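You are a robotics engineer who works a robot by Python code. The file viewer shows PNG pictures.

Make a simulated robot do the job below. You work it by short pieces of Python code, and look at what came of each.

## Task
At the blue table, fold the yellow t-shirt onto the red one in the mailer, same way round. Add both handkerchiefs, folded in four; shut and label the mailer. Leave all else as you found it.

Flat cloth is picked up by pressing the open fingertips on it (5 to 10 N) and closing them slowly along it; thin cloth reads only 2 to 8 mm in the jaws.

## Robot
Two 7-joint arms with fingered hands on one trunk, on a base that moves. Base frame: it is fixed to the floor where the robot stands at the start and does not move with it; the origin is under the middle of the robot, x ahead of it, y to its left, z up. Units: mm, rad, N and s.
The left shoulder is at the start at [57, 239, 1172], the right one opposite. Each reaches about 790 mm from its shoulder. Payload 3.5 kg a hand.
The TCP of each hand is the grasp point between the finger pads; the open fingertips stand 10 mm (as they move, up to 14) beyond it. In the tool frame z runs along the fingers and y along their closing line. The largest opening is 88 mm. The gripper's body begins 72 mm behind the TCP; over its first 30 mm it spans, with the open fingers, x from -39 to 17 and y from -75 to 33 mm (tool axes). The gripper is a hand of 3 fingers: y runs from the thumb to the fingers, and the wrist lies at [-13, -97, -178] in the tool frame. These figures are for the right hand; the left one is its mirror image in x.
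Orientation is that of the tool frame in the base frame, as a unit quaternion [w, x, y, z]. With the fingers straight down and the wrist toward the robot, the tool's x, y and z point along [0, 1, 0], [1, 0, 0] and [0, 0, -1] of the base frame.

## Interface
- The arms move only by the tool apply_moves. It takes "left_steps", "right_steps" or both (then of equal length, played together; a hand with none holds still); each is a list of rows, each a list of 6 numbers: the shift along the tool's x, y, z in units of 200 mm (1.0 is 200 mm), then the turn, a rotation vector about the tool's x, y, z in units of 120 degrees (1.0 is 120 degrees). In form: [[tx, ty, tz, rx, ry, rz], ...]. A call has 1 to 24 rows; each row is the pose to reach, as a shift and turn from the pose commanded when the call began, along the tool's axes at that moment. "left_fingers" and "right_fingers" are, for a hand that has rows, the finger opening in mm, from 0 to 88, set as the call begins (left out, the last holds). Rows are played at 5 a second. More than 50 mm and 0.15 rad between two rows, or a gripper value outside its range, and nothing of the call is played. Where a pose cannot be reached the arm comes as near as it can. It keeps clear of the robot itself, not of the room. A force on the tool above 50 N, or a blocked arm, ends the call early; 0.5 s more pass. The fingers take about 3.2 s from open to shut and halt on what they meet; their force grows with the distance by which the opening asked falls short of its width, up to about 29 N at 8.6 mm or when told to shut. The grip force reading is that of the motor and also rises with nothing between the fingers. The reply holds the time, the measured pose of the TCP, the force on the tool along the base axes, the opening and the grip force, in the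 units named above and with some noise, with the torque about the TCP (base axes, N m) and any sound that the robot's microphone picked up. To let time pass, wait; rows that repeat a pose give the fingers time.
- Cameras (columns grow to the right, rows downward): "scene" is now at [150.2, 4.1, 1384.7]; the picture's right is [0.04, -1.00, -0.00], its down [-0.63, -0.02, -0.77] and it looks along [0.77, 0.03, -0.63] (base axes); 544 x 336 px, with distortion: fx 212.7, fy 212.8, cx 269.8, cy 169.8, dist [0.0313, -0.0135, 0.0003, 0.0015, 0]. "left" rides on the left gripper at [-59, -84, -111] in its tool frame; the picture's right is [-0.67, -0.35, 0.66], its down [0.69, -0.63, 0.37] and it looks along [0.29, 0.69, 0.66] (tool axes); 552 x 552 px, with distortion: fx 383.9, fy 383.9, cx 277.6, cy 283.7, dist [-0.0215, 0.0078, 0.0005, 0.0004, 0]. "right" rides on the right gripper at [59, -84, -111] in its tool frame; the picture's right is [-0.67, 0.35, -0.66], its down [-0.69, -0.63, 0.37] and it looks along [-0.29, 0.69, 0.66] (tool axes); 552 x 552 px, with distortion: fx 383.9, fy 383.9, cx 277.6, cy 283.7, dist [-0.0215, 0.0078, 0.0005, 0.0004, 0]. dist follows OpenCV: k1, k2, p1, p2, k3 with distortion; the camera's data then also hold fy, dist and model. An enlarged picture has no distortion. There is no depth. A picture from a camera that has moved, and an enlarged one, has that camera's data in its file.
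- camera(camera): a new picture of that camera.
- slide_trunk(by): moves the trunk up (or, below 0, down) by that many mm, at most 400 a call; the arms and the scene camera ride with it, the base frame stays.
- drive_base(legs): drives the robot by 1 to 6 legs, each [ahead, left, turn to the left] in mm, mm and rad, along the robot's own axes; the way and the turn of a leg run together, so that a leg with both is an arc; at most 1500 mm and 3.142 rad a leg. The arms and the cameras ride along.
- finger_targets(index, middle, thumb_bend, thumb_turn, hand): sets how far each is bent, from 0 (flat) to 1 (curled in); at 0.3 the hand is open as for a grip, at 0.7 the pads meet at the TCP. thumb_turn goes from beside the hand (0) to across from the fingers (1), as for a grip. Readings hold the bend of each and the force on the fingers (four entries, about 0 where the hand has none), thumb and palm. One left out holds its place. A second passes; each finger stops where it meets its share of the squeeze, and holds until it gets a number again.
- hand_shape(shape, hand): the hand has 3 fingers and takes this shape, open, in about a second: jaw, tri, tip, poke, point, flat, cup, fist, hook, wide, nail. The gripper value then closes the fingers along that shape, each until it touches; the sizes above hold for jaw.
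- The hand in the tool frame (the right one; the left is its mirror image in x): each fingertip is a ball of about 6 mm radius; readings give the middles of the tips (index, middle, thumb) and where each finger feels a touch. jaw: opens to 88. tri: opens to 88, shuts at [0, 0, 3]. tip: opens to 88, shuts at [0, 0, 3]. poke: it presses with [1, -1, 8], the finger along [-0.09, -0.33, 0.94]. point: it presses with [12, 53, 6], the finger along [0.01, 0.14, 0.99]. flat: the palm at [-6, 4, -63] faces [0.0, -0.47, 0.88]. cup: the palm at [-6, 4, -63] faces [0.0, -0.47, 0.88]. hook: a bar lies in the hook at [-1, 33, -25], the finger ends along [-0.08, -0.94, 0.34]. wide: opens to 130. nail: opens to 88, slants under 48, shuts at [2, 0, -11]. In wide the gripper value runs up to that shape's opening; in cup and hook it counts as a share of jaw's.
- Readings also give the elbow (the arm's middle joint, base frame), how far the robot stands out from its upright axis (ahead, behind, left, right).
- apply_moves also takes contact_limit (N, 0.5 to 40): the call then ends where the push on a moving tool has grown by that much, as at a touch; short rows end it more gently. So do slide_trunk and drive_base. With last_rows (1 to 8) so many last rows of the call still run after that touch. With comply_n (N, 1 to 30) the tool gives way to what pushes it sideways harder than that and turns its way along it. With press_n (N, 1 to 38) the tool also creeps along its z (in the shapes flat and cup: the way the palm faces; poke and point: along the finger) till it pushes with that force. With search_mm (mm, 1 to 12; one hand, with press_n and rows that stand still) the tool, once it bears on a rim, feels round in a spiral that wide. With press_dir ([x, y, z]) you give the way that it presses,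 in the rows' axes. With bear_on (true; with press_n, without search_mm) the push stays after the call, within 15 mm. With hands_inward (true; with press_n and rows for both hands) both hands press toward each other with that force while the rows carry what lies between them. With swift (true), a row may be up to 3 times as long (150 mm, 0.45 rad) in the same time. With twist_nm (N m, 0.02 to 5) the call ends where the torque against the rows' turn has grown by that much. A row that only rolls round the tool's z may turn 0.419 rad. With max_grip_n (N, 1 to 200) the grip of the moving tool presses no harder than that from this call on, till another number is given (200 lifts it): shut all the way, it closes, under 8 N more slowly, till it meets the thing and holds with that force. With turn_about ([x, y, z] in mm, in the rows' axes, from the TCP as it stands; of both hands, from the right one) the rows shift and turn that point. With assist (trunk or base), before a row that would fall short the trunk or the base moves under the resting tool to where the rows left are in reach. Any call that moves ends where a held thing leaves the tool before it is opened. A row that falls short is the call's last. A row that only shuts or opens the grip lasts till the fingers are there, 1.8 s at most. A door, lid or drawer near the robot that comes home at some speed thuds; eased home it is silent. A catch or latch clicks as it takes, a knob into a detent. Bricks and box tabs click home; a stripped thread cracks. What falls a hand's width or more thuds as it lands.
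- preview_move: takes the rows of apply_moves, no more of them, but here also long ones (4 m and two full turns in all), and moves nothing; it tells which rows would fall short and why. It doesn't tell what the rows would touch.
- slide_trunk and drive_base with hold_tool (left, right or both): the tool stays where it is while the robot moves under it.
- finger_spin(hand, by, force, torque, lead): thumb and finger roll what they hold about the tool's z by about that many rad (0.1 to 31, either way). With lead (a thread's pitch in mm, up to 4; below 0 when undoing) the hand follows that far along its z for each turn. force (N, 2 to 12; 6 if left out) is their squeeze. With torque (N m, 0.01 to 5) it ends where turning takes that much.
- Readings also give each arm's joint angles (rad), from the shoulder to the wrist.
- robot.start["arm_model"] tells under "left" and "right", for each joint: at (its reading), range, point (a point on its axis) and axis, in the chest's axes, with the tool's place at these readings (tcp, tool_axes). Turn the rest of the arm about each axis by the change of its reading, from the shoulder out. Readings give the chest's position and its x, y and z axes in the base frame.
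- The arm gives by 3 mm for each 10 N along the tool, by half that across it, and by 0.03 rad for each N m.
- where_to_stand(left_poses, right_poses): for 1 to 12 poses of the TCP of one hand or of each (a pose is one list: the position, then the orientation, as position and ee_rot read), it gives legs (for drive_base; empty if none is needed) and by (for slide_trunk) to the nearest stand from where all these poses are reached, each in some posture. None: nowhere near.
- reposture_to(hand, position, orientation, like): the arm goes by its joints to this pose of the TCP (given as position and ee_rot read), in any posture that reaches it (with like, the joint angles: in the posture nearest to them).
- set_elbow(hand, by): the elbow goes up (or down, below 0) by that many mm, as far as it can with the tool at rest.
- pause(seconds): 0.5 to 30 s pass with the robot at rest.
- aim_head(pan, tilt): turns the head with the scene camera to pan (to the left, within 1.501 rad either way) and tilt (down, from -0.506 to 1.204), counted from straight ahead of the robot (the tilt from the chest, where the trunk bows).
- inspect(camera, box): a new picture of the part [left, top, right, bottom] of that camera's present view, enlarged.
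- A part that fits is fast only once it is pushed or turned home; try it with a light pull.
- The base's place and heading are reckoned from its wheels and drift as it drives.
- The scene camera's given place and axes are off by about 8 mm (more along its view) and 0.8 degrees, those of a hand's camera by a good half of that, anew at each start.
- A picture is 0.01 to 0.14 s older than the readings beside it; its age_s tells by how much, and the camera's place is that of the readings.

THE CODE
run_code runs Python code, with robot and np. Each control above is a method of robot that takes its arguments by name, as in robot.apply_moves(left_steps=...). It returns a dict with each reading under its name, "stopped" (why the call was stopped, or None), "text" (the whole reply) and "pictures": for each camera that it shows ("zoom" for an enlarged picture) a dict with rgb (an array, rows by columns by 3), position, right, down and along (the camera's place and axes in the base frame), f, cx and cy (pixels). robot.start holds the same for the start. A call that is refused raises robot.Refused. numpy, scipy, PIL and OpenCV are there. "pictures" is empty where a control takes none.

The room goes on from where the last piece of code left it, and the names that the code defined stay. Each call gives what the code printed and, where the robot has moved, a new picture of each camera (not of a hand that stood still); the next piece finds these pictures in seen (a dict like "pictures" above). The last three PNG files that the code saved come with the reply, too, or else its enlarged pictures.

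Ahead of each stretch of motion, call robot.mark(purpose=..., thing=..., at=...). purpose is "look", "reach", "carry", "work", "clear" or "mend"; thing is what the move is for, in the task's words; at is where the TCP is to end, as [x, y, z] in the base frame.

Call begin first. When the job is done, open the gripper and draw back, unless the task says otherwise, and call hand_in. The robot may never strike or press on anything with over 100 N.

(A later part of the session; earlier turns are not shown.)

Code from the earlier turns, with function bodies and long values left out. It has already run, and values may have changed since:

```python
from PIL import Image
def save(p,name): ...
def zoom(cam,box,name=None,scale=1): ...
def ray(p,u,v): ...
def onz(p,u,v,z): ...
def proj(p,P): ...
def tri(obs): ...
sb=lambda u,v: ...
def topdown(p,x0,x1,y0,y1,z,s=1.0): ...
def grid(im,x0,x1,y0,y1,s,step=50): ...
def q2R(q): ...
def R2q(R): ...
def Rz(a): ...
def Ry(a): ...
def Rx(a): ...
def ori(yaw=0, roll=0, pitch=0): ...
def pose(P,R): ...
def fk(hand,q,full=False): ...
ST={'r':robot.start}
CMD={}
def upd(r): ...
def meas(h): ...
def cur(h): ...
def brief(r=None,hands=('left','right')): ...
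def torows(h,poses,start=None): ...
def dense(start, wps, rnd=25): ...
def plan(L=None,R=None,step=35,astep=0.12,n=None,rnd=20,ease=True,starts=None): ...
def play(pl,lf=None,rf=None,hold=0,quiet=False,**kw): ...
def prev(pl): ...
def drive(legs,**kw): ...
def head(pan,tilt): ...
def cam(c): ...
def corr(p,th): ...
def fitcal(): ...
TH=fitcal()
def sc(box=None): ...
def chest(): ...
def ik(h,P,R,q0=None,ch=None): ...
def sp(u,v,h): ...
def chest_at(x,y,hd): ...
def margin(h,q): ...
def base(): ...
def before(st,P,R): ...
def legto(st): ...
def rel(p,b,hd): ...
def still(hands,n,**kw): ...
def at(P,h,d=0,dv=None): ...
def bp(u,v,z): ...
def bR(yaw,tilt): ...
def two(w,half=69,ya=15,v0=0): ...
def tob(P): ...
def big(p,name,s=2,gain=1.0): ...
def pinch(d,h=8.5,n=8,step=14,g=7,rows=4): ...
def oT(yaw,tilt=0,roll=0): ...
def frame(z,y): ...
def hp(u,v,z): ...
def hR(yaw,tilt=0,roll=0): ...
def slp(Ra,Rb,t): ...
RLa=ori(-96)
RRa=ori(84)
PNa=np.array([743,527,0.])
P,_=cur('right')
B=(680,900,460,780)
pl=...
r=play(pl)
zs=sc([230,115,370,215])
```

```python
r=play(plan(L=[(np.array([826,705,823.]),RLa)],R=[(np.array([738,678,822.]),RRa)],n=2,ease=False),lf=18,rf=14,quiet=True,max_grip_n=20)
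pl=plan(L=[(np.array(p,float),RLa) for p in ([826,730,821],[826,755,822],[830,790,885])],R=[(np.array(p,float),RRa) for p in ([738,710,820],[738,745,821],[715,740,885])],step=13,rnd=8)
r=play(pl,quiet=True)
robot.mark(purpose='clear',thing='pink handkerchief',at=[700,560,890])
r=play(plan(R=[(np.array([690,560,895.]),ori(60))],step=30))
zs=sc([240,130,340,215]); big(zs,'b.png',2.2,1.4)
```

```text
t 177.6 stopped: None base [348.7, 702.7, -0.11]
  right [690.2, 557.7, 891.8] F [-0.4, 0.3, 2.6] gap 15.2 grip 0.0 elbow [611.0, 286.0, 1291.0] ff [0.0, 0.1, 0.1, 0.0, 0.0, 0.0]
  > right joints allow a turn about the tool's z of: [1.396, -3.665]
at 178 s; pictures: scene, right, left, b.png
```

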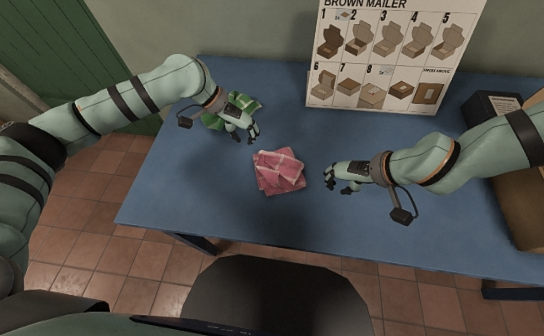

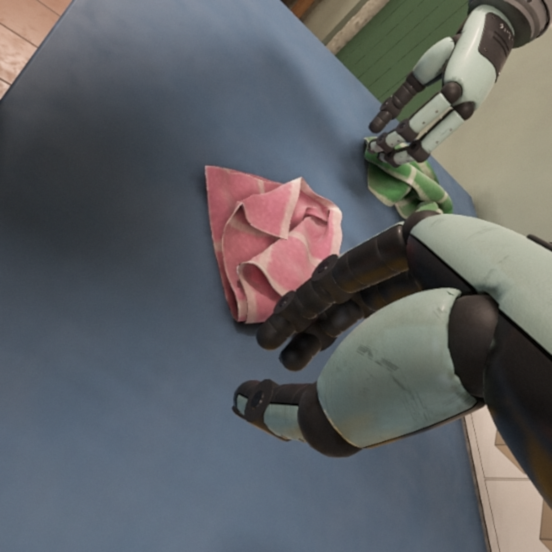

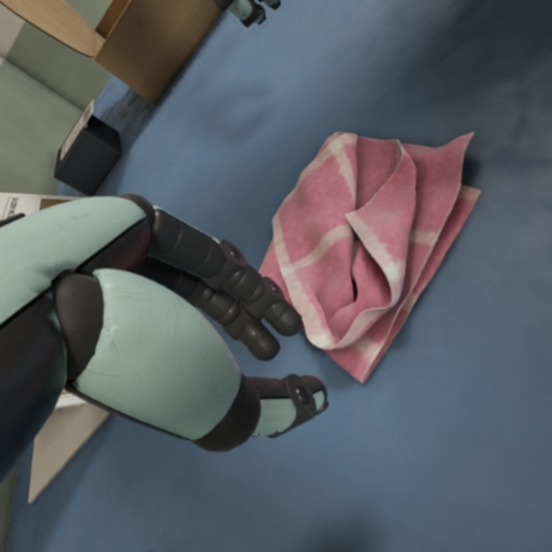

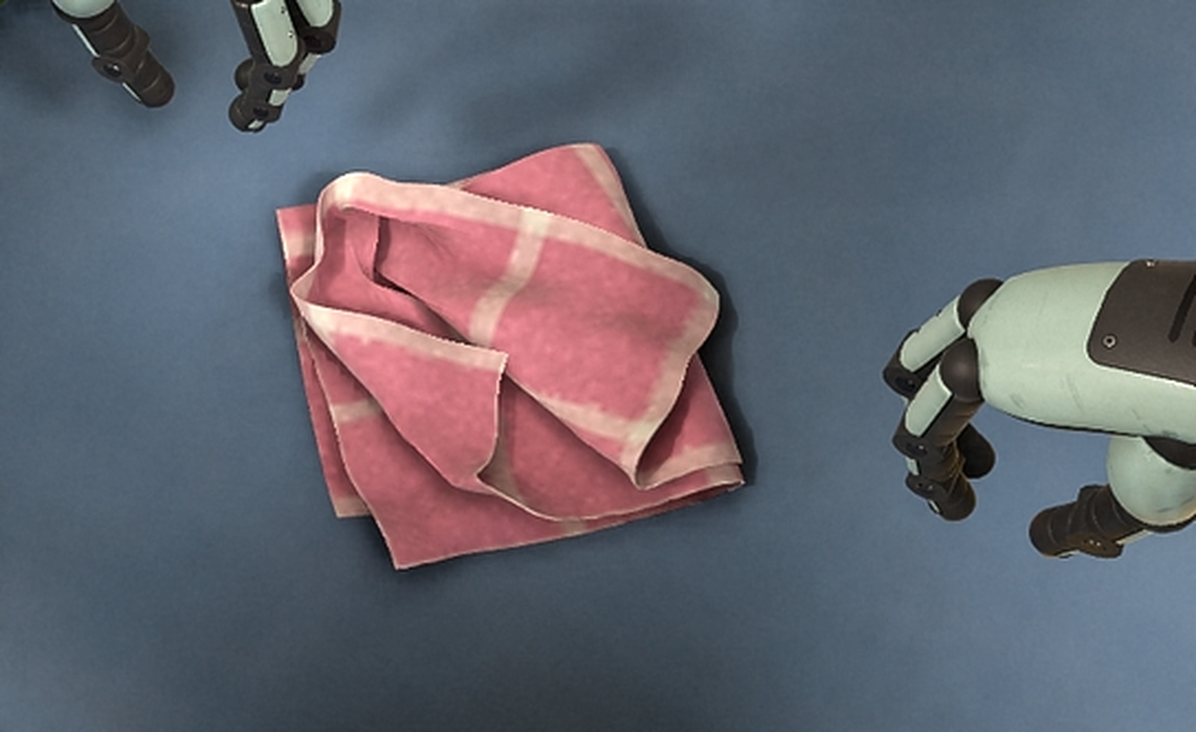

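```python
S9=dict(seen)
zl=zoom('left',[250,120,510,390]); big(zl,'a.png',1.9,1.3)
zr=zoom('right',[180,150,380,350]); big(zr,'b.png',1.9,1.1)
k=2.2
print('B',tri([(zs,505/k,355/k),(S9['left'],345,215),(S9['right'],287,238)]))
print('A',tri([(zs,718/k,297/k),(S9['left'],273,220)]))
```

```text
B (array([774.4, 688.2, 815.1]), [1.6, 2.0, 2.5])
A (array([810. , 611.9, 799. ]), [2.9, 2.9])
at 178 s; pictures: a.png, b.png
```

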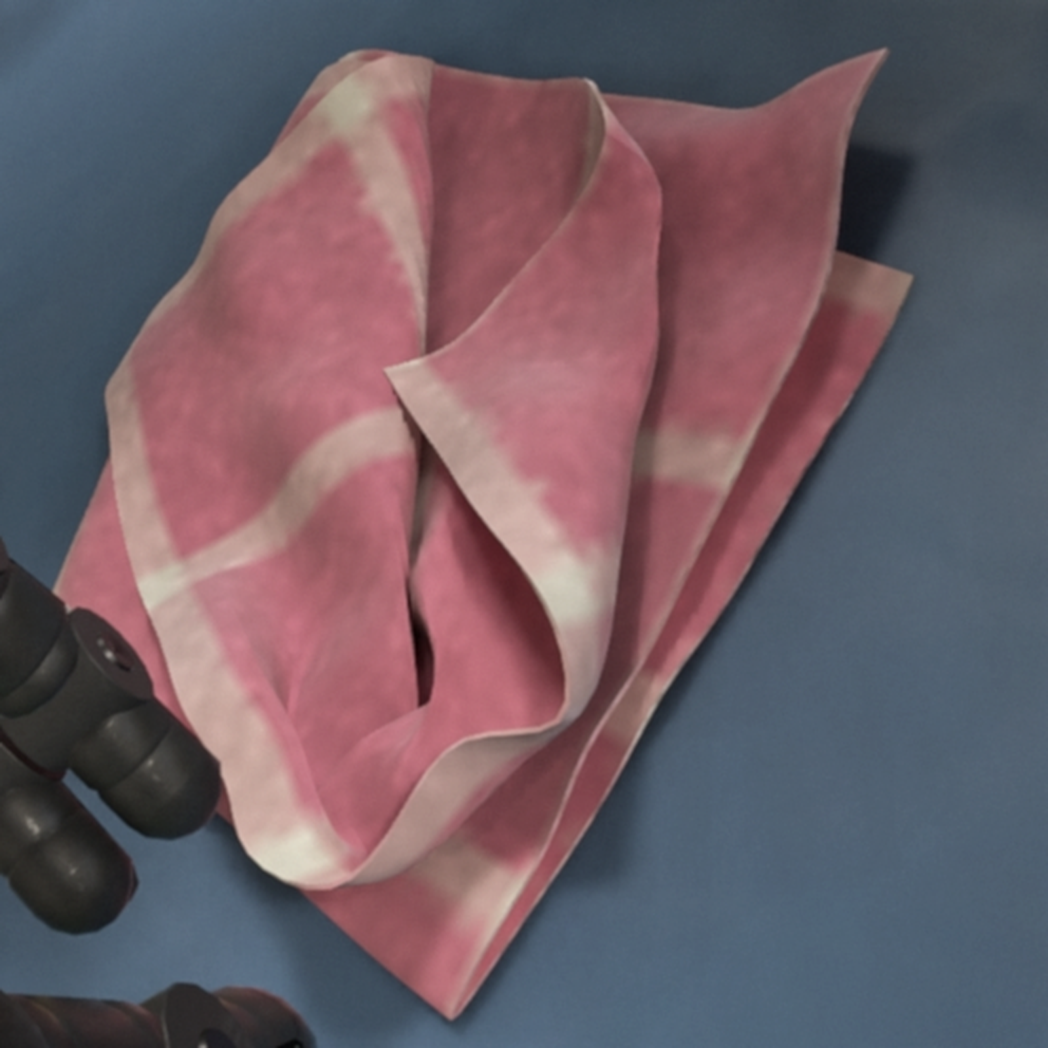

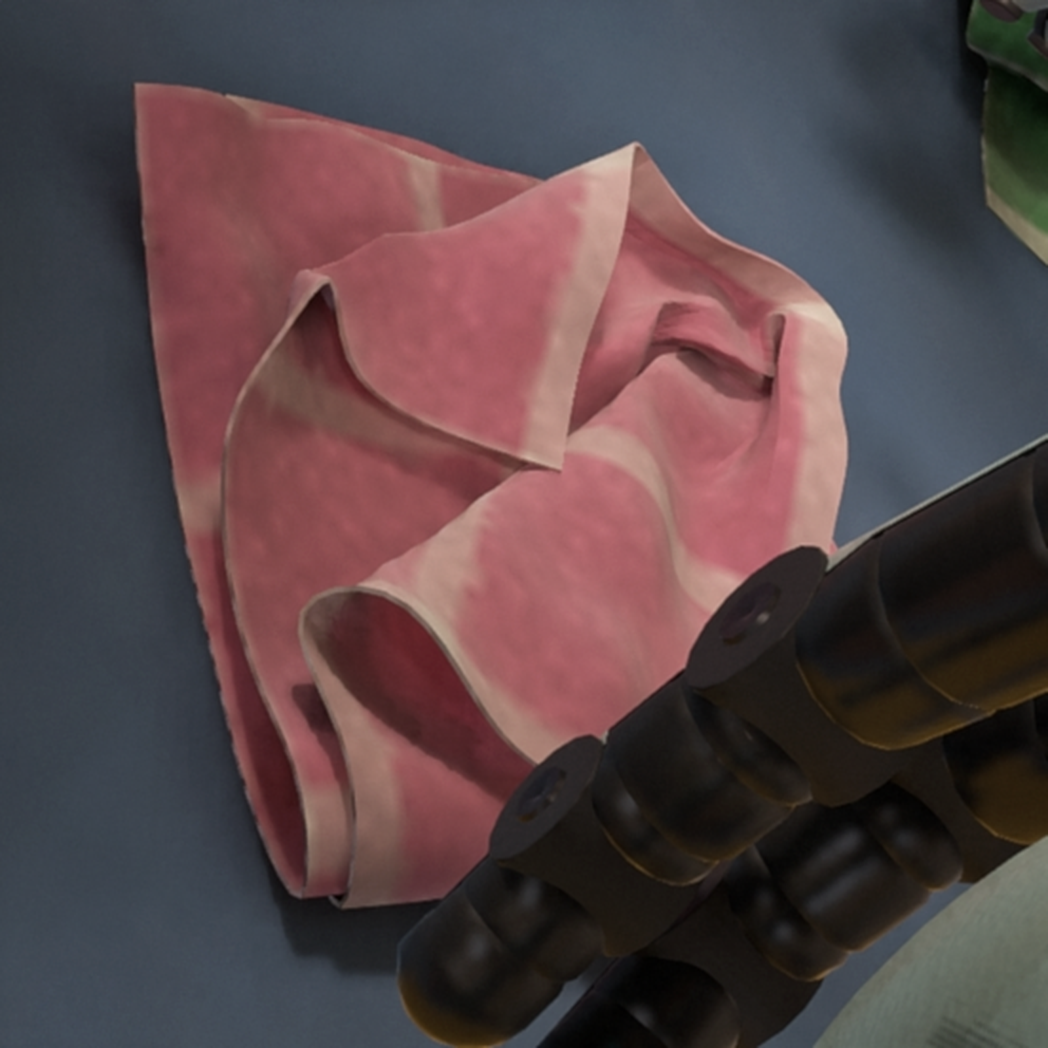

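```python
brief()
k=2.2;m=1.9
print('C',tri([(zs,398/k,570/k),(zl,885/m,48/m),(zr,135/m,83/m)]))
print('D',tri([(zs,337/k,517/k),(zl,913/m,274/m)]))
print('B',tri([(zs,505/k,355/k),(zl,386/m,368/m),(zr,562/m,470/m)]))
print('A',tri([(zs,718/k,297/k),(zl,108/m,385/m)]))
print('left-edge stripe',tri([(zs,335/k,412/k),(zl,740/m,460/m),(zr,420/m,160/m)]))
print('near-edge stripe',tri([(zs,570/k,533/k),(zr,188/m,510/m)]))
print('far-left',tri([(zs,278/k,210/k),(zl,453/m,1020/m)]))
print('Bfold',tri([(zs,478/k,480/k),(zl,590/m,80/m),(zr,325/m,280/m)]))
print('Afold',tri([(zs,640/k,487/k),(zl,365/m,50/m),(zr,305/m,610/m)]))
```

```text
t 177.6 stopped: None base [348.7, 702.7, -0.11]
  left [831.5, 789.0, 882.5] F [-0.4, -0.4, 0.3] gap 17.6 grip 0.0 elbow [664.0, 1101.0, 1064.0] ff [0.0, 0.1, 0.1, 0.1, 0.0, 0.0]
  right [690.2, 557.7, 891.8] F [-0.4, 0.3, 2.6] gap 15.2 grip 0.0 elbow [611.0, 286.0, 1291.0] ff [0.0, 0.1, 0.1, 0.0, 0.0, 0.0]
  > right joints allow a turn about the tool's z of: [1.396, -3.665]
C (array([697.4, 721.9, 813.2]), [2.1, 3.5, 3.1])
D (array([718.7, 742.6, 799. ]), [2.4, 2.4])
B (array([774.4, 687.7, 815. ]), [1.1, 2.1, 2.8])
A (array([809.1, 612.2, 800.3]), [2.8, 2.8])
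left-edge stripe (array([755.1, 745.4, 805.7]), [2.4, 3.8, 2.5])
near-edge stripe (array([717.7, 664.9, 801.5]), [1.9, 1.9])
far-left (array([842.7, 769.5, 793. ]), [0.8, 0.8])
Bfold (array([722.6, 694.2, 825.6]), [1.2, 2.5, 3.2])
Afold (array([726.6, 642.2, 821.7]), [3.8, 4.8, 1.0])
at 178 s; pictures: none, as the robot has not moved
```

```python
RS=oT(-45,33); PS=np.array([713,715,821.5]); dS=Rz(-45)@np.array([1,0,0.])
robot.mark(purpose='mend',thing='pink handkerchief',at=list(PS))
pl=plan(L=[(PS-dS*45+np.array([0,0,40]),slp(cur('left')[1],RS,0.9)),(PS-dS*26+np.array([0,0,2]),RS)],step=25,rnd=12)
pv=prev(pl)
if 'every row' in pv['text']:
    r=play(pl,lf=22,max_grip_n=20); print(r['left_fingertips'])
    big(zoom('left',[200,200,480,480]),'a.png',1.7,1.3)
    big(zoom('right',[150,110,350,310]),'b.png',1.7,1.1)
```

```text
preview: every row is in reach
left fingertips at the last pose, as now bent (base frame): [[702.0, 720.0, 827.0], [713.0, 729.0, 826.0], [688.0, 742.0, 811.0]]
t 180.8 stopped: None base [348.7, 702.7, -0.11]
  left [696.2, 733.0, 820.7] F [-2.7, 0.1, -0.4] gap 20.7 grip 0.0 elbow [380.0, 1076.0, 902.0] ff [0.0, 0.1, 0.0, 0.0, 0.0, 0.0]
  > left joints allow a turn about the tool's z of: [2.618, -0.524]
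[[-4.7, 17.3, 3.1], [9.3, 16.7, 3.4], [-0.2, -16.9, 1.7]]
at 181 s; pictures: scene, left, a.png, b.png
```

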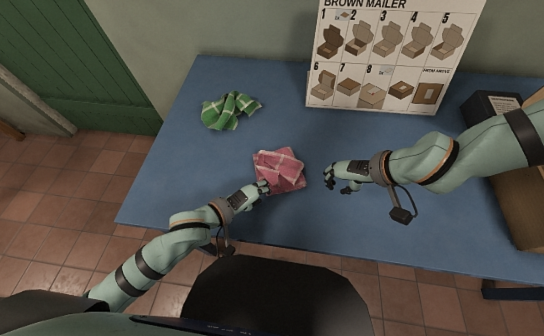

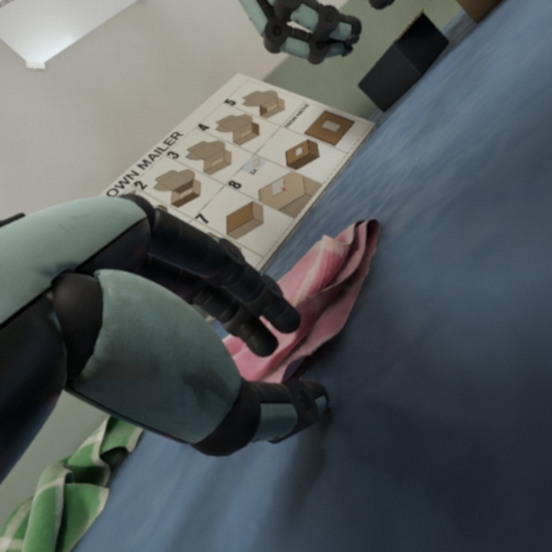

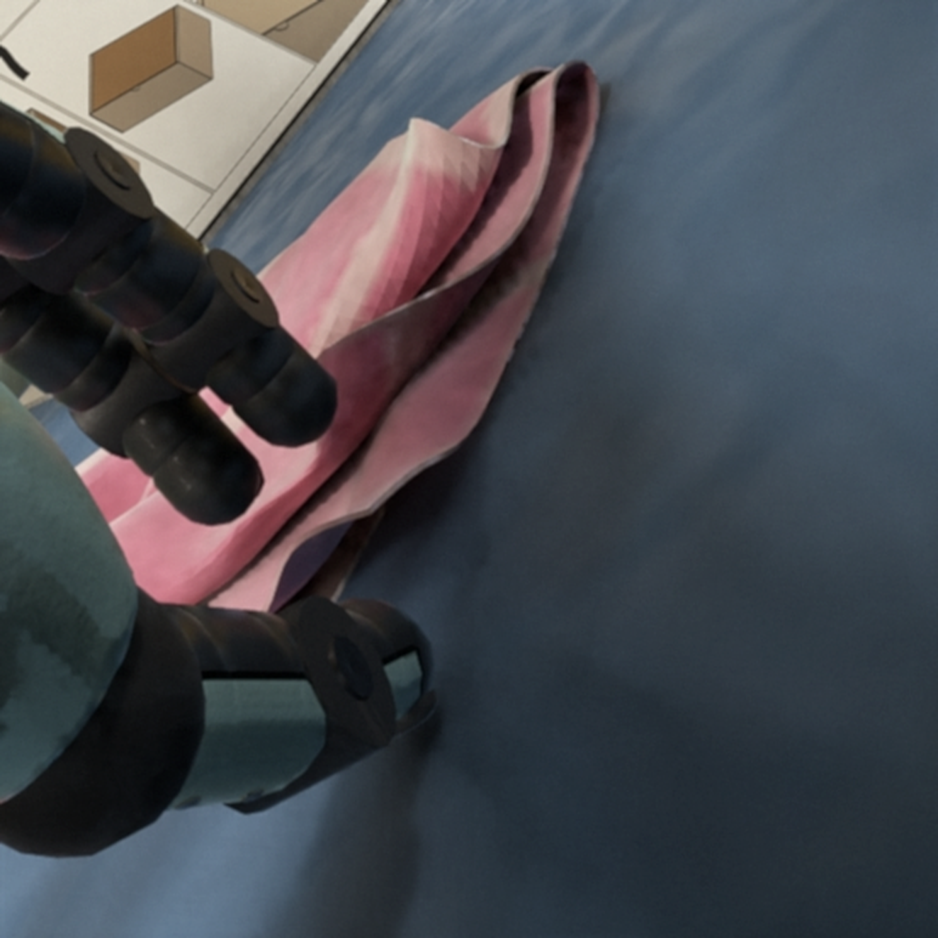

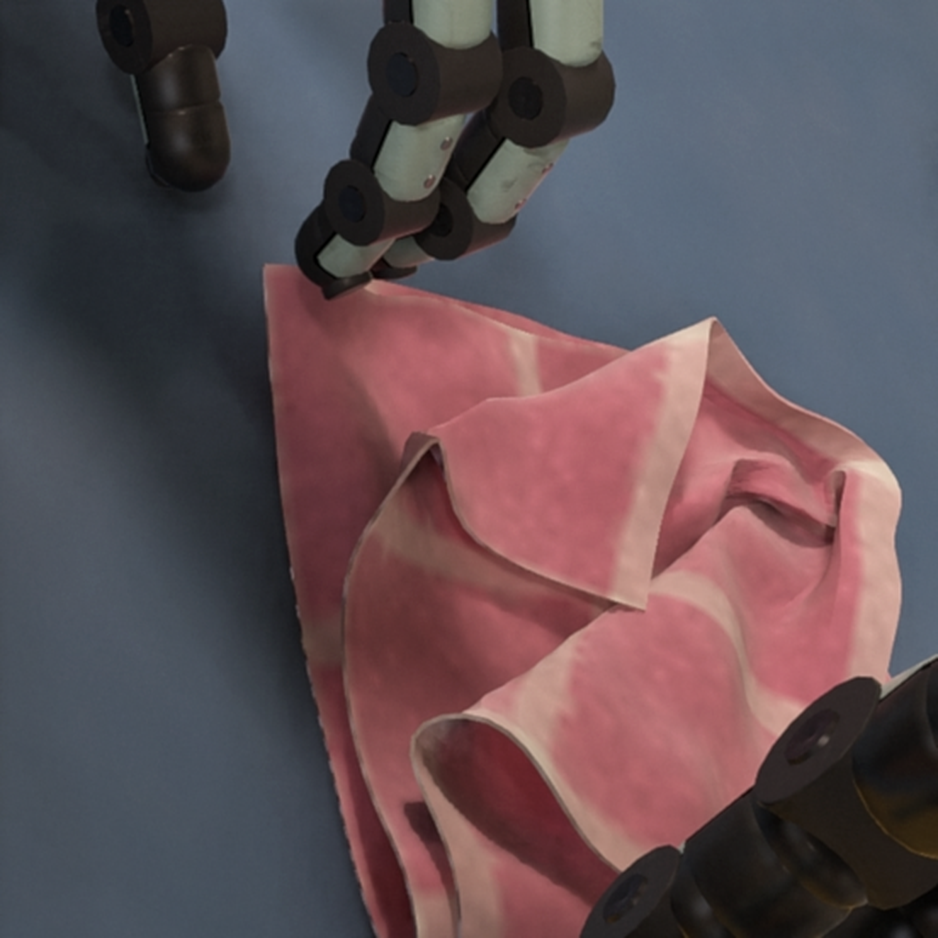

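```python
zl=zoom('left',[200,200,480,480]); zr=zoom('right',[150,110,350,310]); m=1.7
Ct=tri([(zl,305/m,542/m),(zr,263/m,265/m)]); print(Ct)
P,R=meas('left'); tips=(R@np.array(ST['r']['left_fingertips']).T).T+P; print(tips)
print('right cam check', proj(zr,tips)*m)
```

```text
(array([704.4, 728.2, 812.3]), [3.7, 3.7])
[[704.2 718.1 827.4]
 [714.  728.2 826.9]
 [686.8 742.4 810.1]]
right cam check [[330.8 243.2]
 [383.4 226.4]
 [183.2 141.7]]
at 181 s; pictures: 242_zoom.png, 243_zoom.png
```

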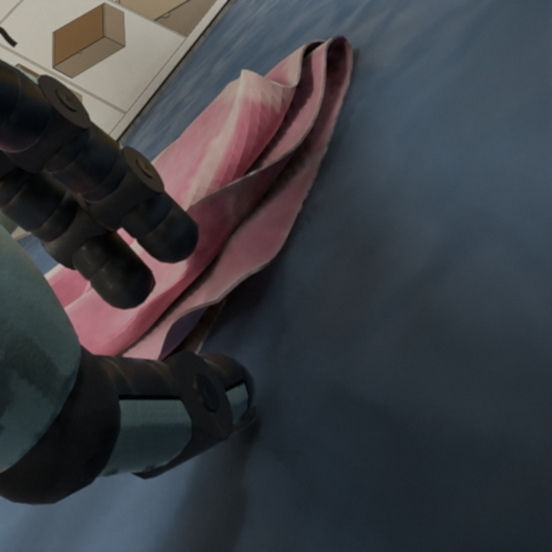

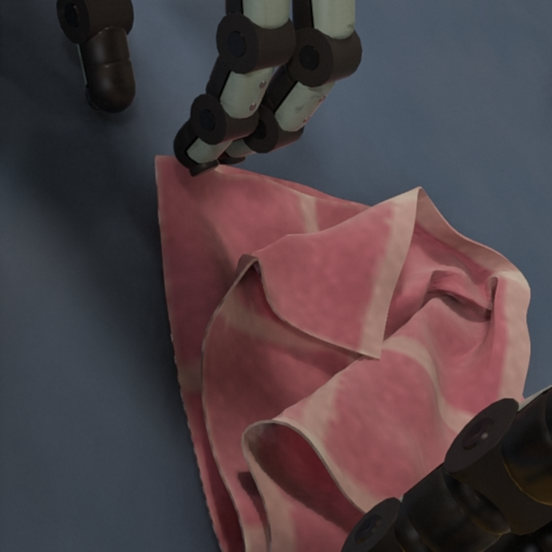

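```python
print(tri([(zl,378/m,510/m),(zr,263/m,265/m)]),tri([(zl,470/m,435/m),(zr,275/m,440/m)]))
print(proj(zl,[[697.4,721.9,813.2],[697.4,721.9,817],[700,725,808],[718.7,742.6,802]])*m)
print([onz(zr,263/m,265/m,z) for z in (804,810,816)])
```

```text
(array([700.9, 723.1, 811.8]), [0.7, 0.7]) (array([711.2, 700.5, 801. ]), [0.5, 0.5])
[[382.8 491.8]
 [360.  472.5]
 [390.9 540.3]
 [287.1 690.3]]
[array([705.7, 732.5, 804. ]), array([702.4, 725.9, 810. ]), array([699.2, 719.3, 816. ])]
at 181 s; pictures: none, as the robot has not moved
```

```python
P0,_=meas('left'); CMD.pop('left',None)
PS=np.array([717,713,818.8])
r=play(plan(L=[(np.array([700,730,818.8]),RS),(PS,RS)],step=7,rnd=3),quiet=True); print(r['left_position'],r['left_ft_force'])
big(zoom('right',[150,110,350,310]),'a.png',1.5,1.1)
r=still(('left',),3,left_fingers=0,max_grip_n=7.5); print(r['left_fingertips'])
big(zoom('right',[150,110,350,310]),'b.png',1.5,1.1)
big(zoom('left',[200,200,480,480]),'c.png',1.5,1.5)
```

```text
[717.1, 713.7, 819.5] [-3.6, 0.5, 1.2]
t 184.1 stopped: None base [348.7, 702.7, -0.11]
  left [717.4, 713.7, 819.1] F [-3.0, 0.7, -0.6] gap 0.0 grip 7.8 elbow [400.0, 1055.0, 890.0] ff [0.1, 0.1, 0.0, 0.0, 0.0, 0.1]
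  > left joints allow a turn about the tool's z of: [2.967, -0.524]
[[-6.1, 2.2, 2.5], [8.5, 0.4, 3.2], [-0.2, -6.8, 2.5]]
at 184 s; pictures: scene, left, a.png, b.png, c.png
```

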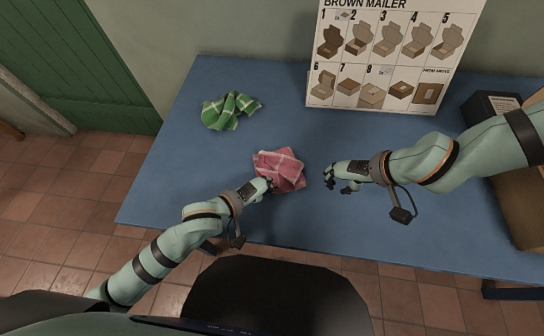

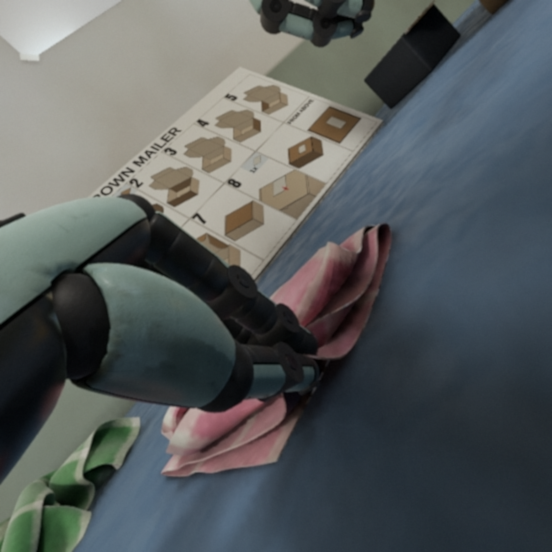

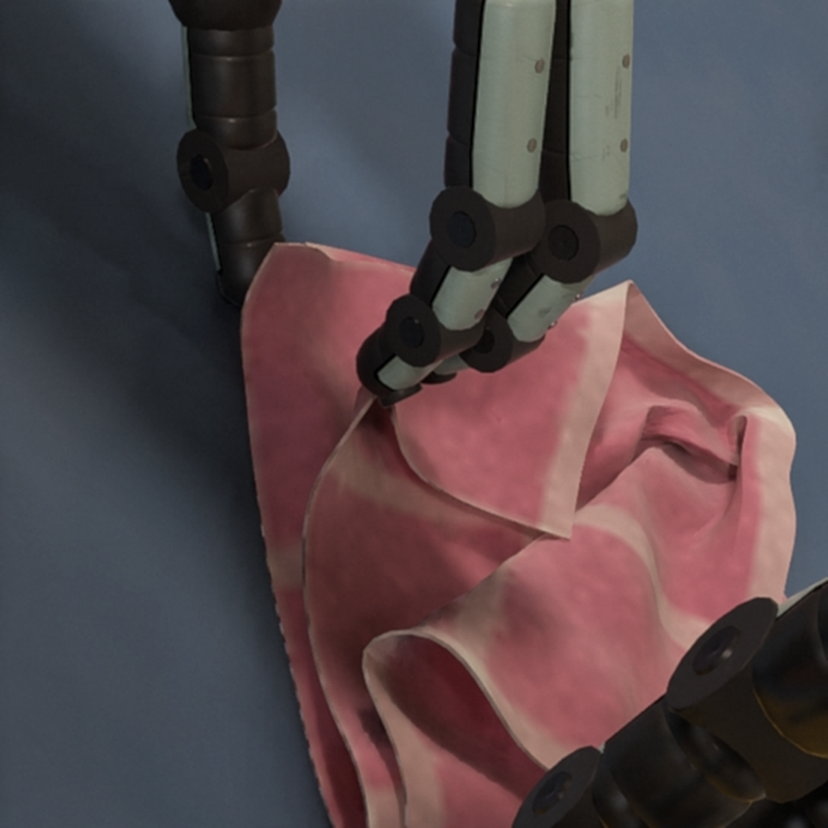

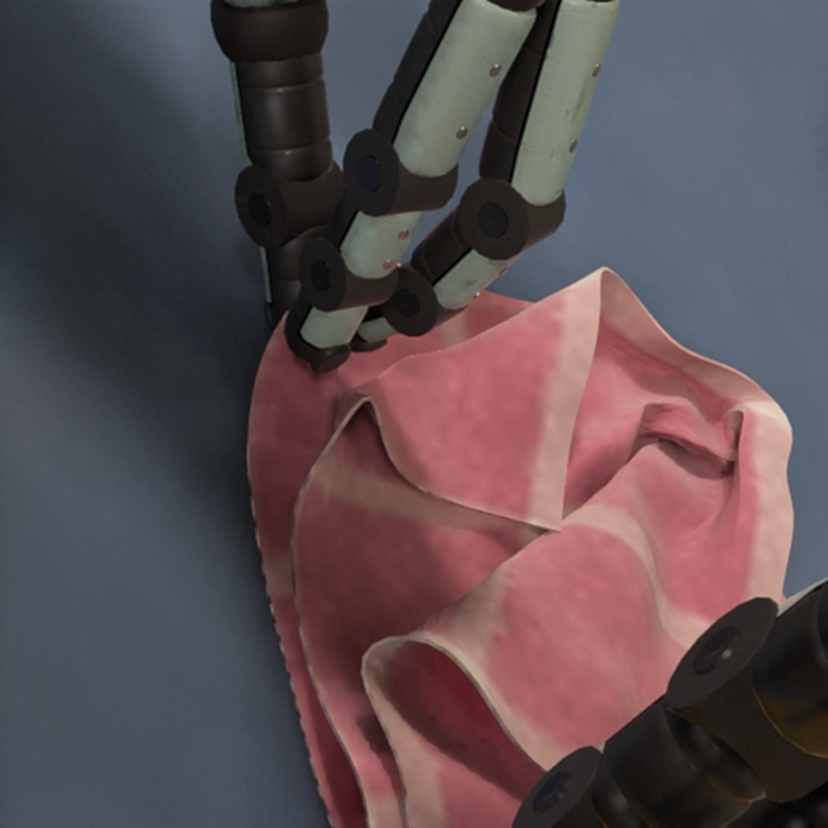

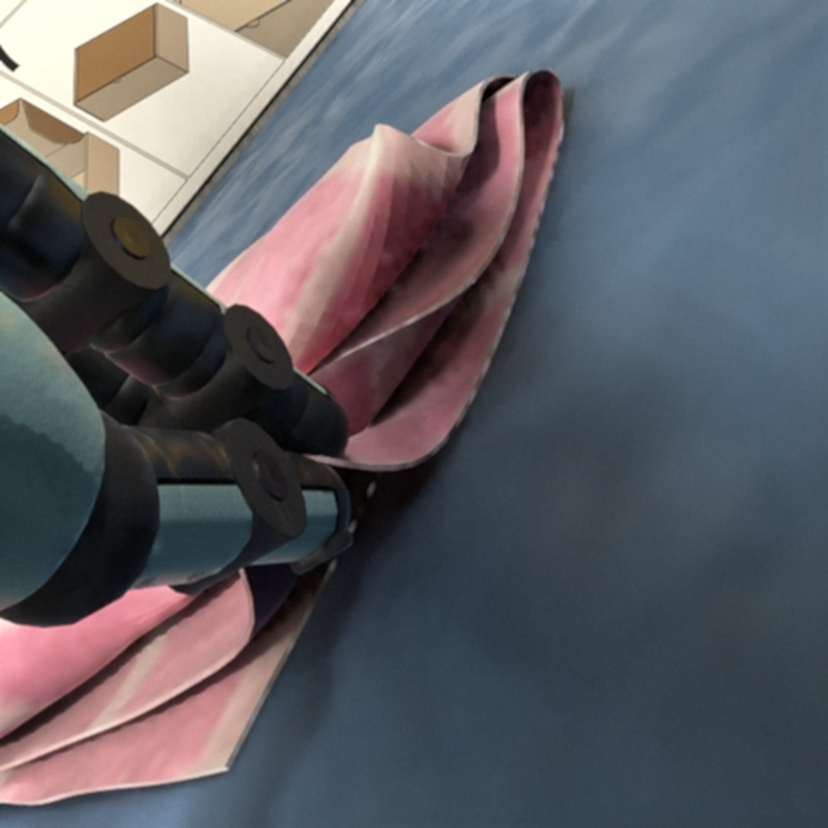

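```python
robot.mark(purpose='mend',thing='pink handkerchief',at=[790,690,1195])
RW=frame([0.3,0.9,-0.33],[1,-0.33,0])
Rr0=cur('right')[1]
pl=plan(L=[(np.array([735,708,900.]),RS),(np.array([780,695,1080.]),oT(-50,30)),(np.array([790,690,1195.]),oT(-55,30))],
        R=[(np.array([690,545,915.]),slp(Rr0,RW,.25)),(np.array([700,530,960.]),slp(Rr0,RW,.7)),(np.array([705,530,980.]),RW)],step=24,astep=0.1,rnd=25)
pv=prev(pl)
if 'every row' in pv['text']:
    r=play(pl,hold=2,rf=21); print(r['left_fingertips'])
    zs=sc([215,50,375,210]); big(zs,'a.png',2.2,1.4)
    Rc=cam('right'); big(Rc,'b.png',1.7,1.1)
```

```text
preview: every row is in reach
left fingertips at the last pose, as now bent (base frame): [[788.0, 687.0, 1194.0], [800.0, 696.0, 1192.0], [789.0, 696.0, 1190.0]]
right fingertips at the last pose, as now bent (base frame): [[719.0, 529.0, 981.0], [718.0, 524.0, 968.0], [693.0, 536.0, 976.0]]
t 189.2 stopped: None base [348.7, 702.7, -0.11]
  left [790.8, 693.0, 1194.7] F [-2.2, -0.2, -1.0] gap 0.0 grip 7.7 elbow [710.0, 1009.0, 1068.0] ff [0.0, 0.1, 0.0, 0.2, 0.0, 0.0]
  right [705.1, 528.5, 977.4] F [1.1, 2.8, 2.1] gap 20.9 grip 0.0 elbow [372.0, 179.0, 1060.0] ff [0.0, 0.1, 0.0, 0.0, 0.0, 0.1]
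  > left joints allow a turn about the tool's z of: [1.92, -1.222]
  > right joints allow a turn about the tool's z of: [0.0, -5.236]
[[-6.5, 1.2, 3.1], [9.1, 0.2, 5.4], [-0.5, -5.9, 4.3]]
at 190 s; pictures: scene, right, left, a.png, b.png
```

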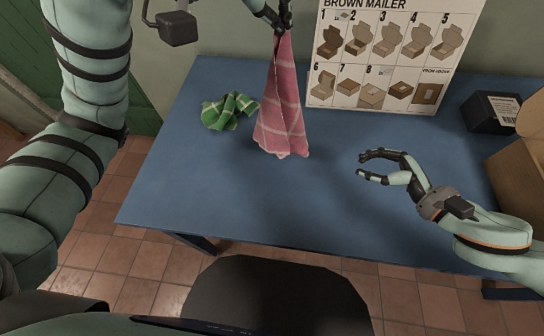

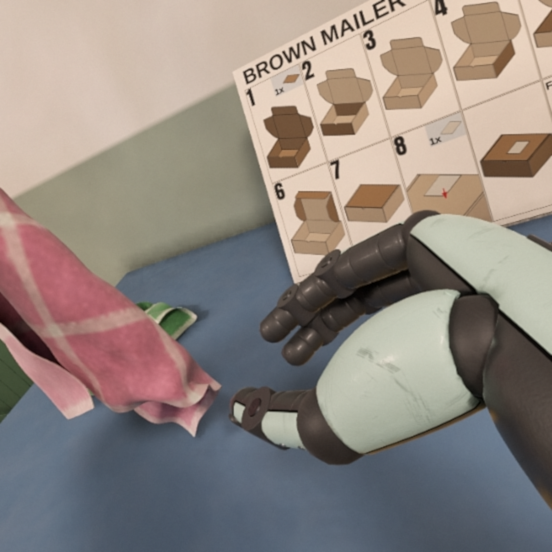

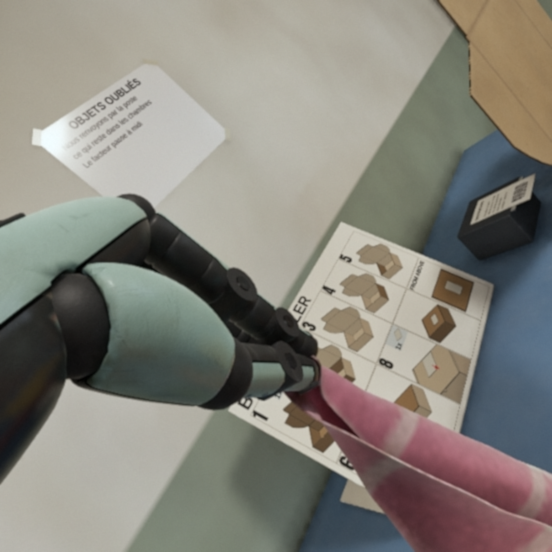

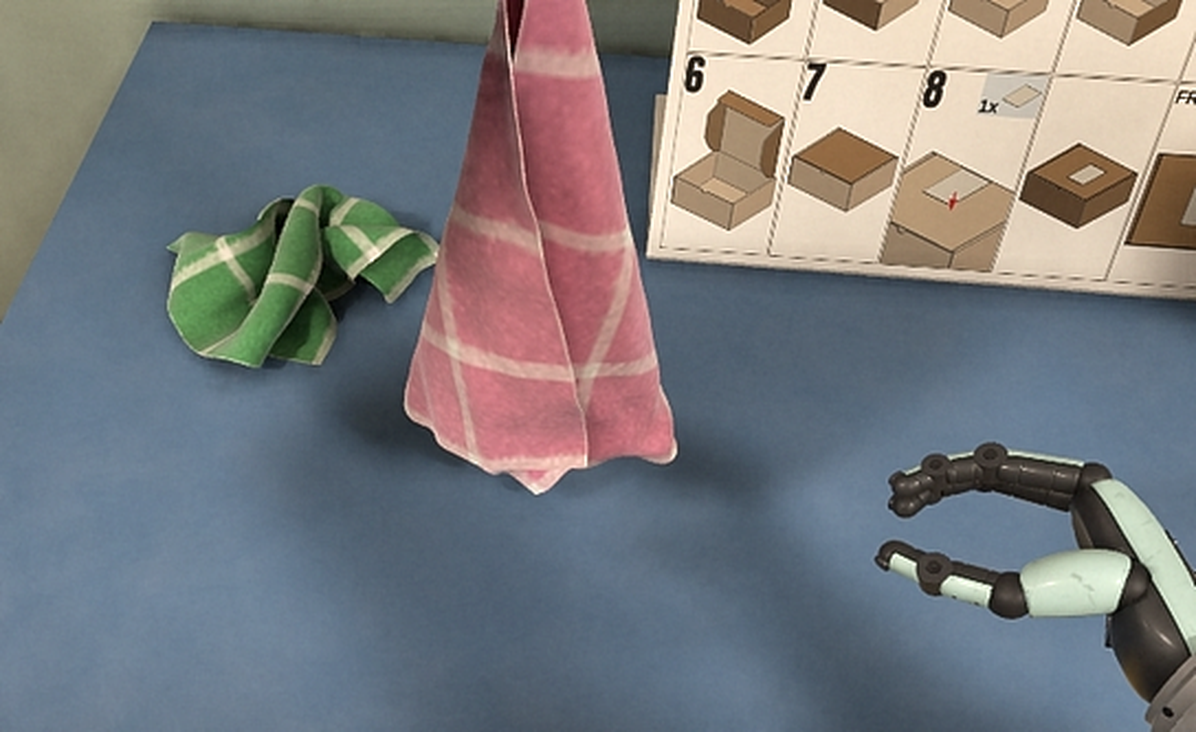

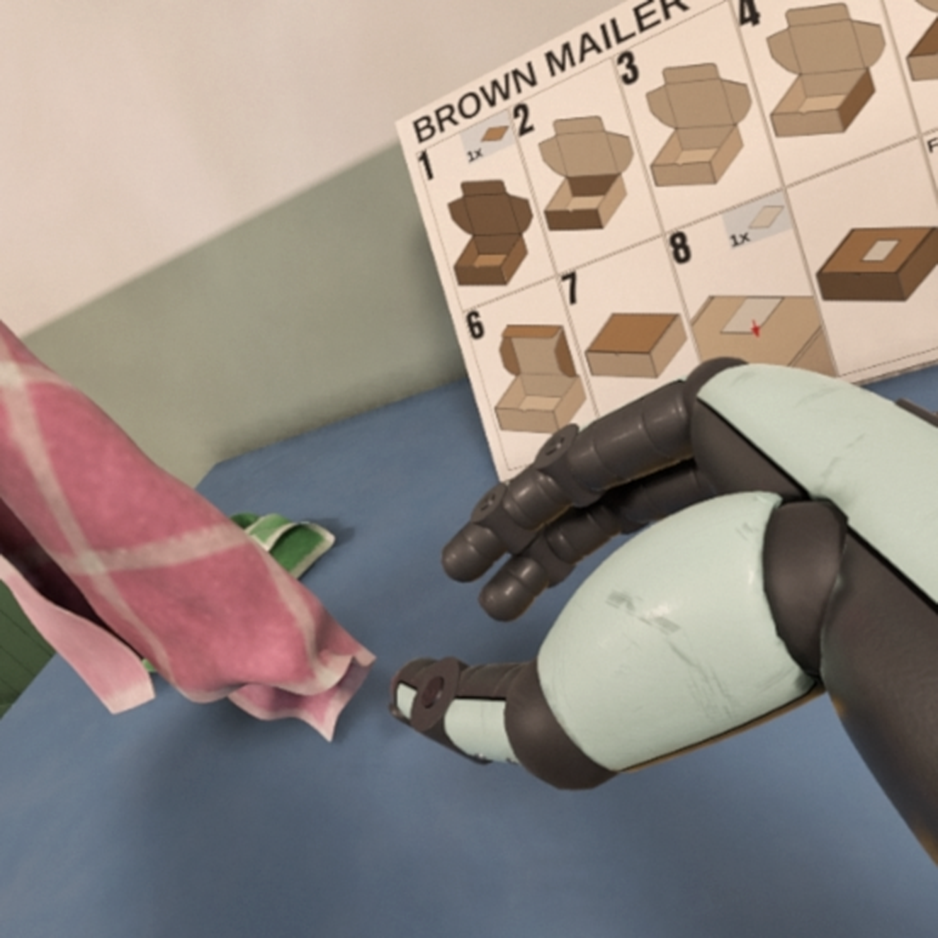

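```python
zs=sc([240,115,330,180]); big(zs,'a.png',2.2,1.4)
zr=zoom('right',[0,280,200,460]); big(zr,'b.png',1.7,1.1)
print(tri([(corr(seen['scene'],TH),*proj(zs,onz(corr(seen['scene'],TH),289,155,950))[0]*0+np.array([289,155])),(Rc,153/1.7,700/1.7)]))
```

```text
(array([741.1, 667.7, 945.5]), [2.2, 2.2])
at 192 s; pictures: a.png, b.png
```

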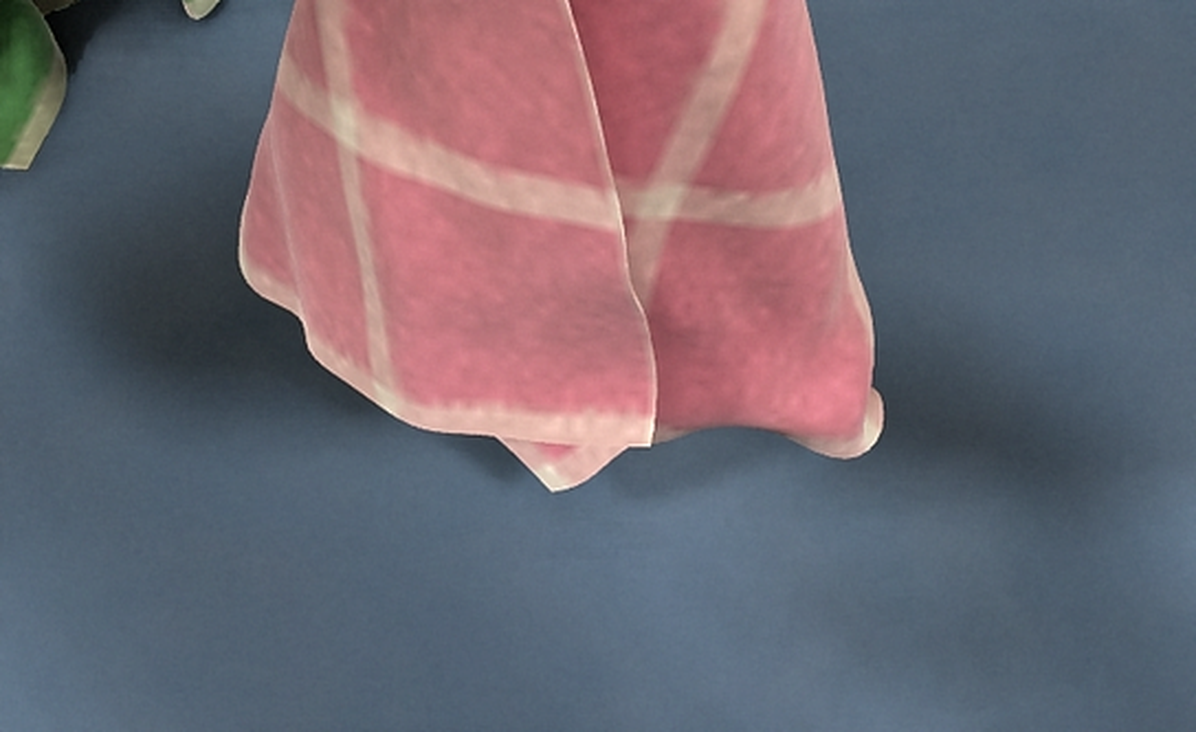

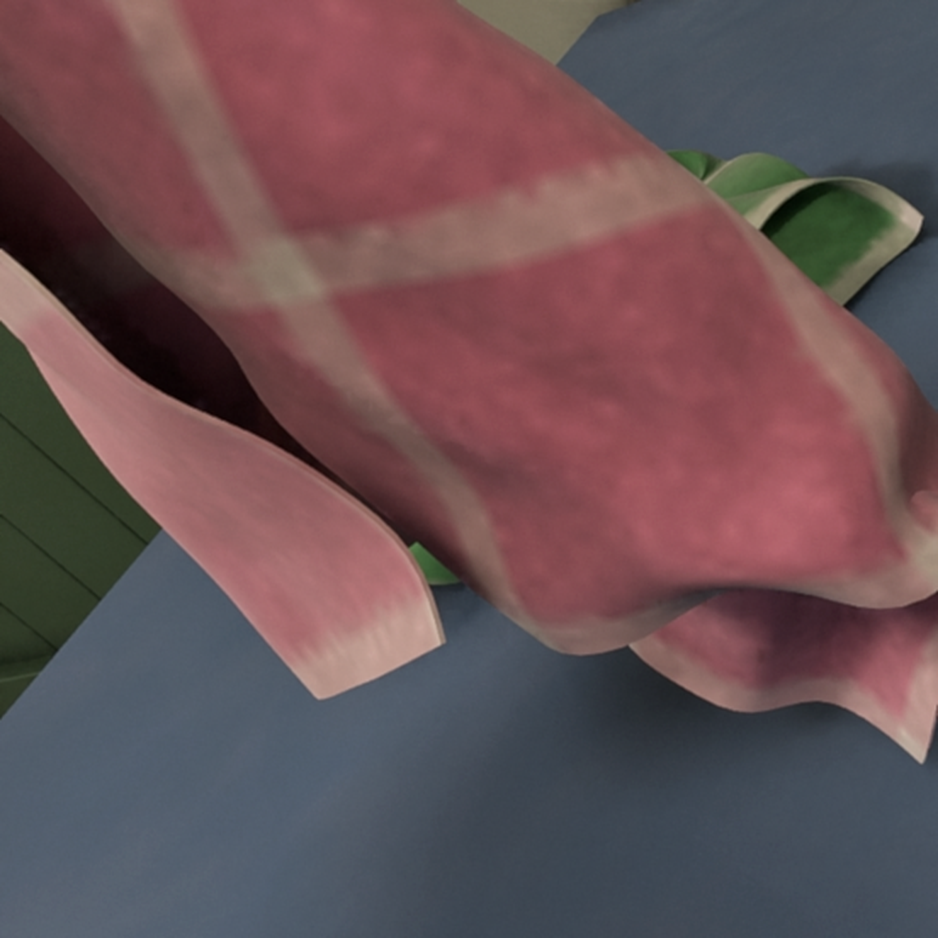

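```python
k=2.2;m=1.7
D_=tri([(zs,651/k,446/k),(zr,444/m,643/m)]); print('D',D_,'edge',tri([(zs,620/k,212/k),(zr,25/m,272/m)]),'cross behind',tri([(zs,662/k,202/k),(zr,277/m,270/m)]),'flap bottom',tri([(zs,420/k,427/k),(zr,320/m,698/m)]))
GB=D_[0]+np.array([-1,19,15]); print(GB)
robot.mark(purpose='reach',thing='pink handkerchief',at=list(GB))
pl=plan(R=[(GB-RW[:,2]*75+np.array([-6,0,0]),RW),(GB-RW[:,2]*38+np.array([-3,0,0]),RW)],step=22)
r=play(pl)
zr=zoom('right',[100,180,400,480]); big(zr,'b.png',1.6,1.1)
zs=sc([240,115,330,180]); big(zs,'a.png',2,1.4)
```

```text
D (array([743. , 666. , 945.2]), [1.6, 1.6]) edge (array([ 748.2,  676. , 1012.6]), [1.3, 1.3]) cross behind (array([765.9, 667. , 993.5]), [1.5, 1.5]) flap bottom (array([757.7, 713. , 928.6]), [1.6, 1.6])
[742.  685.  960.2]
t 194.5 stopped: None base [348.7, 702.7, -0.11]
  right [728.0, 649.3, 969.5] F [1.5, 2.9, 2.3] gap 20.9 grip 0.1 elbow [450.0, 271.0, 946.0] ff [0.0, 0.0, 0.0, 0.0, 0.0, 0.0]
  > right joints allow a turn about the tool's z of: [0.873, -5.236]
at 195 s; pictures: scene, right, b.png, a.png
```

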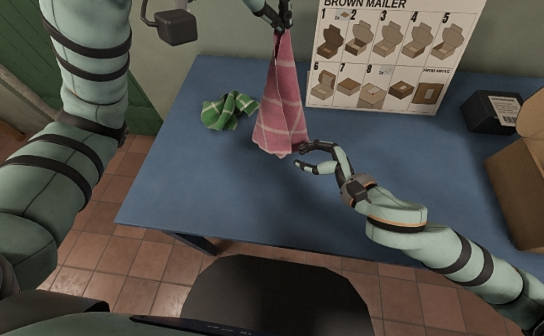

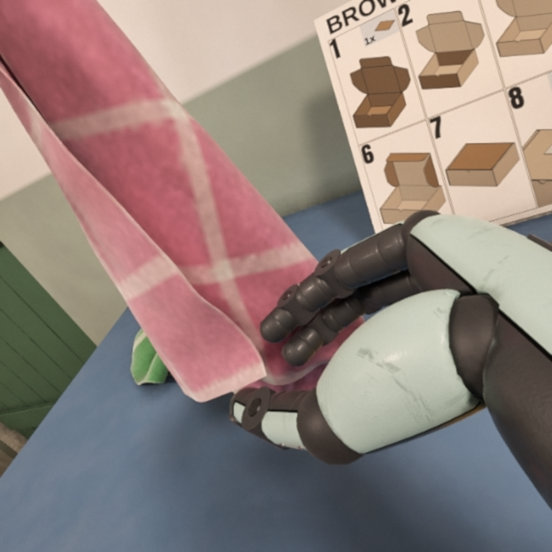

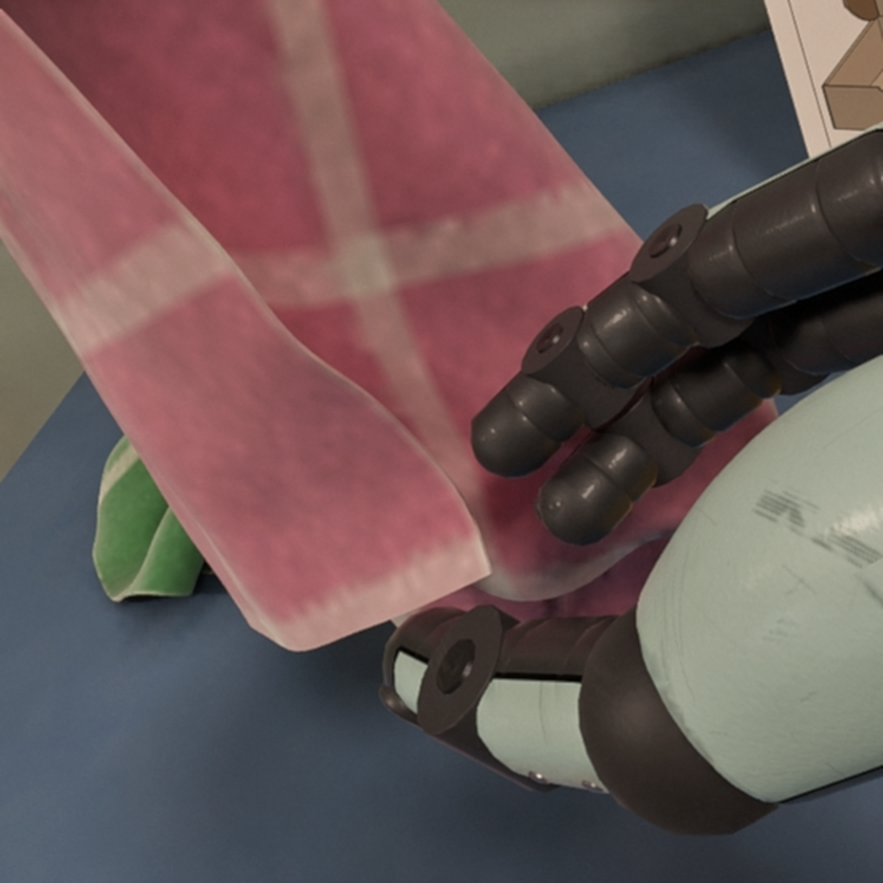

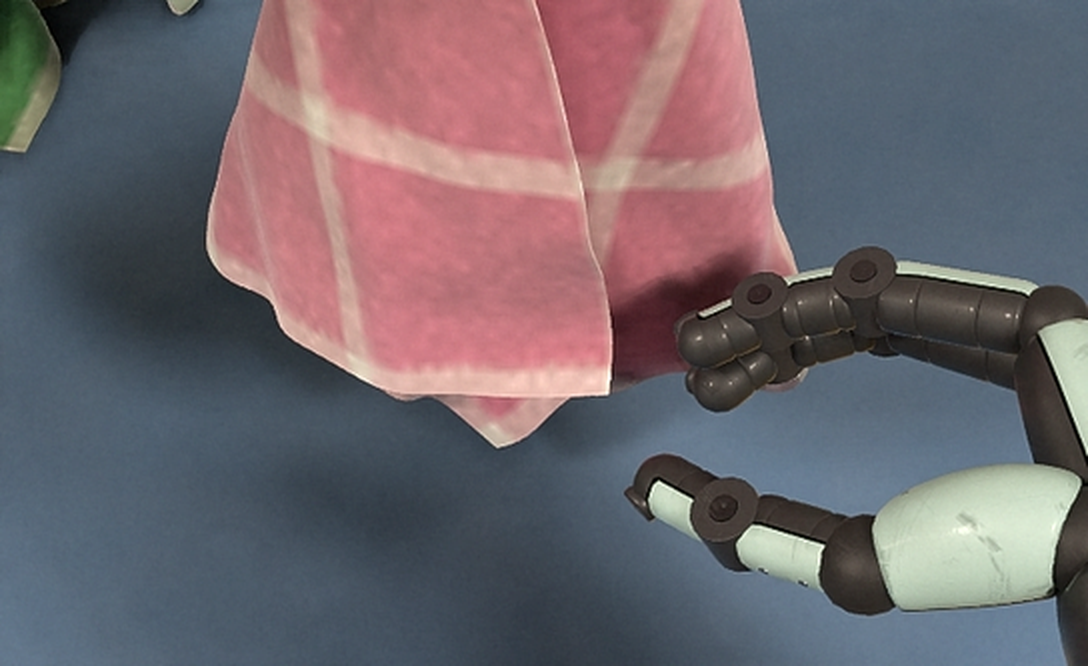

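```python
GB=np.array([747,686,957.])
CMD.pop('right',None)
r=play(plan(R=[(np.array([741,662,964.]),RW),(GB,RW)],step=10,rnd=5),quiet=True)
big(zoom('right',[100,180,400,480]),'a.png',1.4,1.1); big(zoom('scene',[240,115,330,180]),'b.png',1.8,1.4); print(r['right_position'])
```

```text
[746.7, 685.9, 956.8]
at 197 s; pictures: scene, right, a.png, b.png
```

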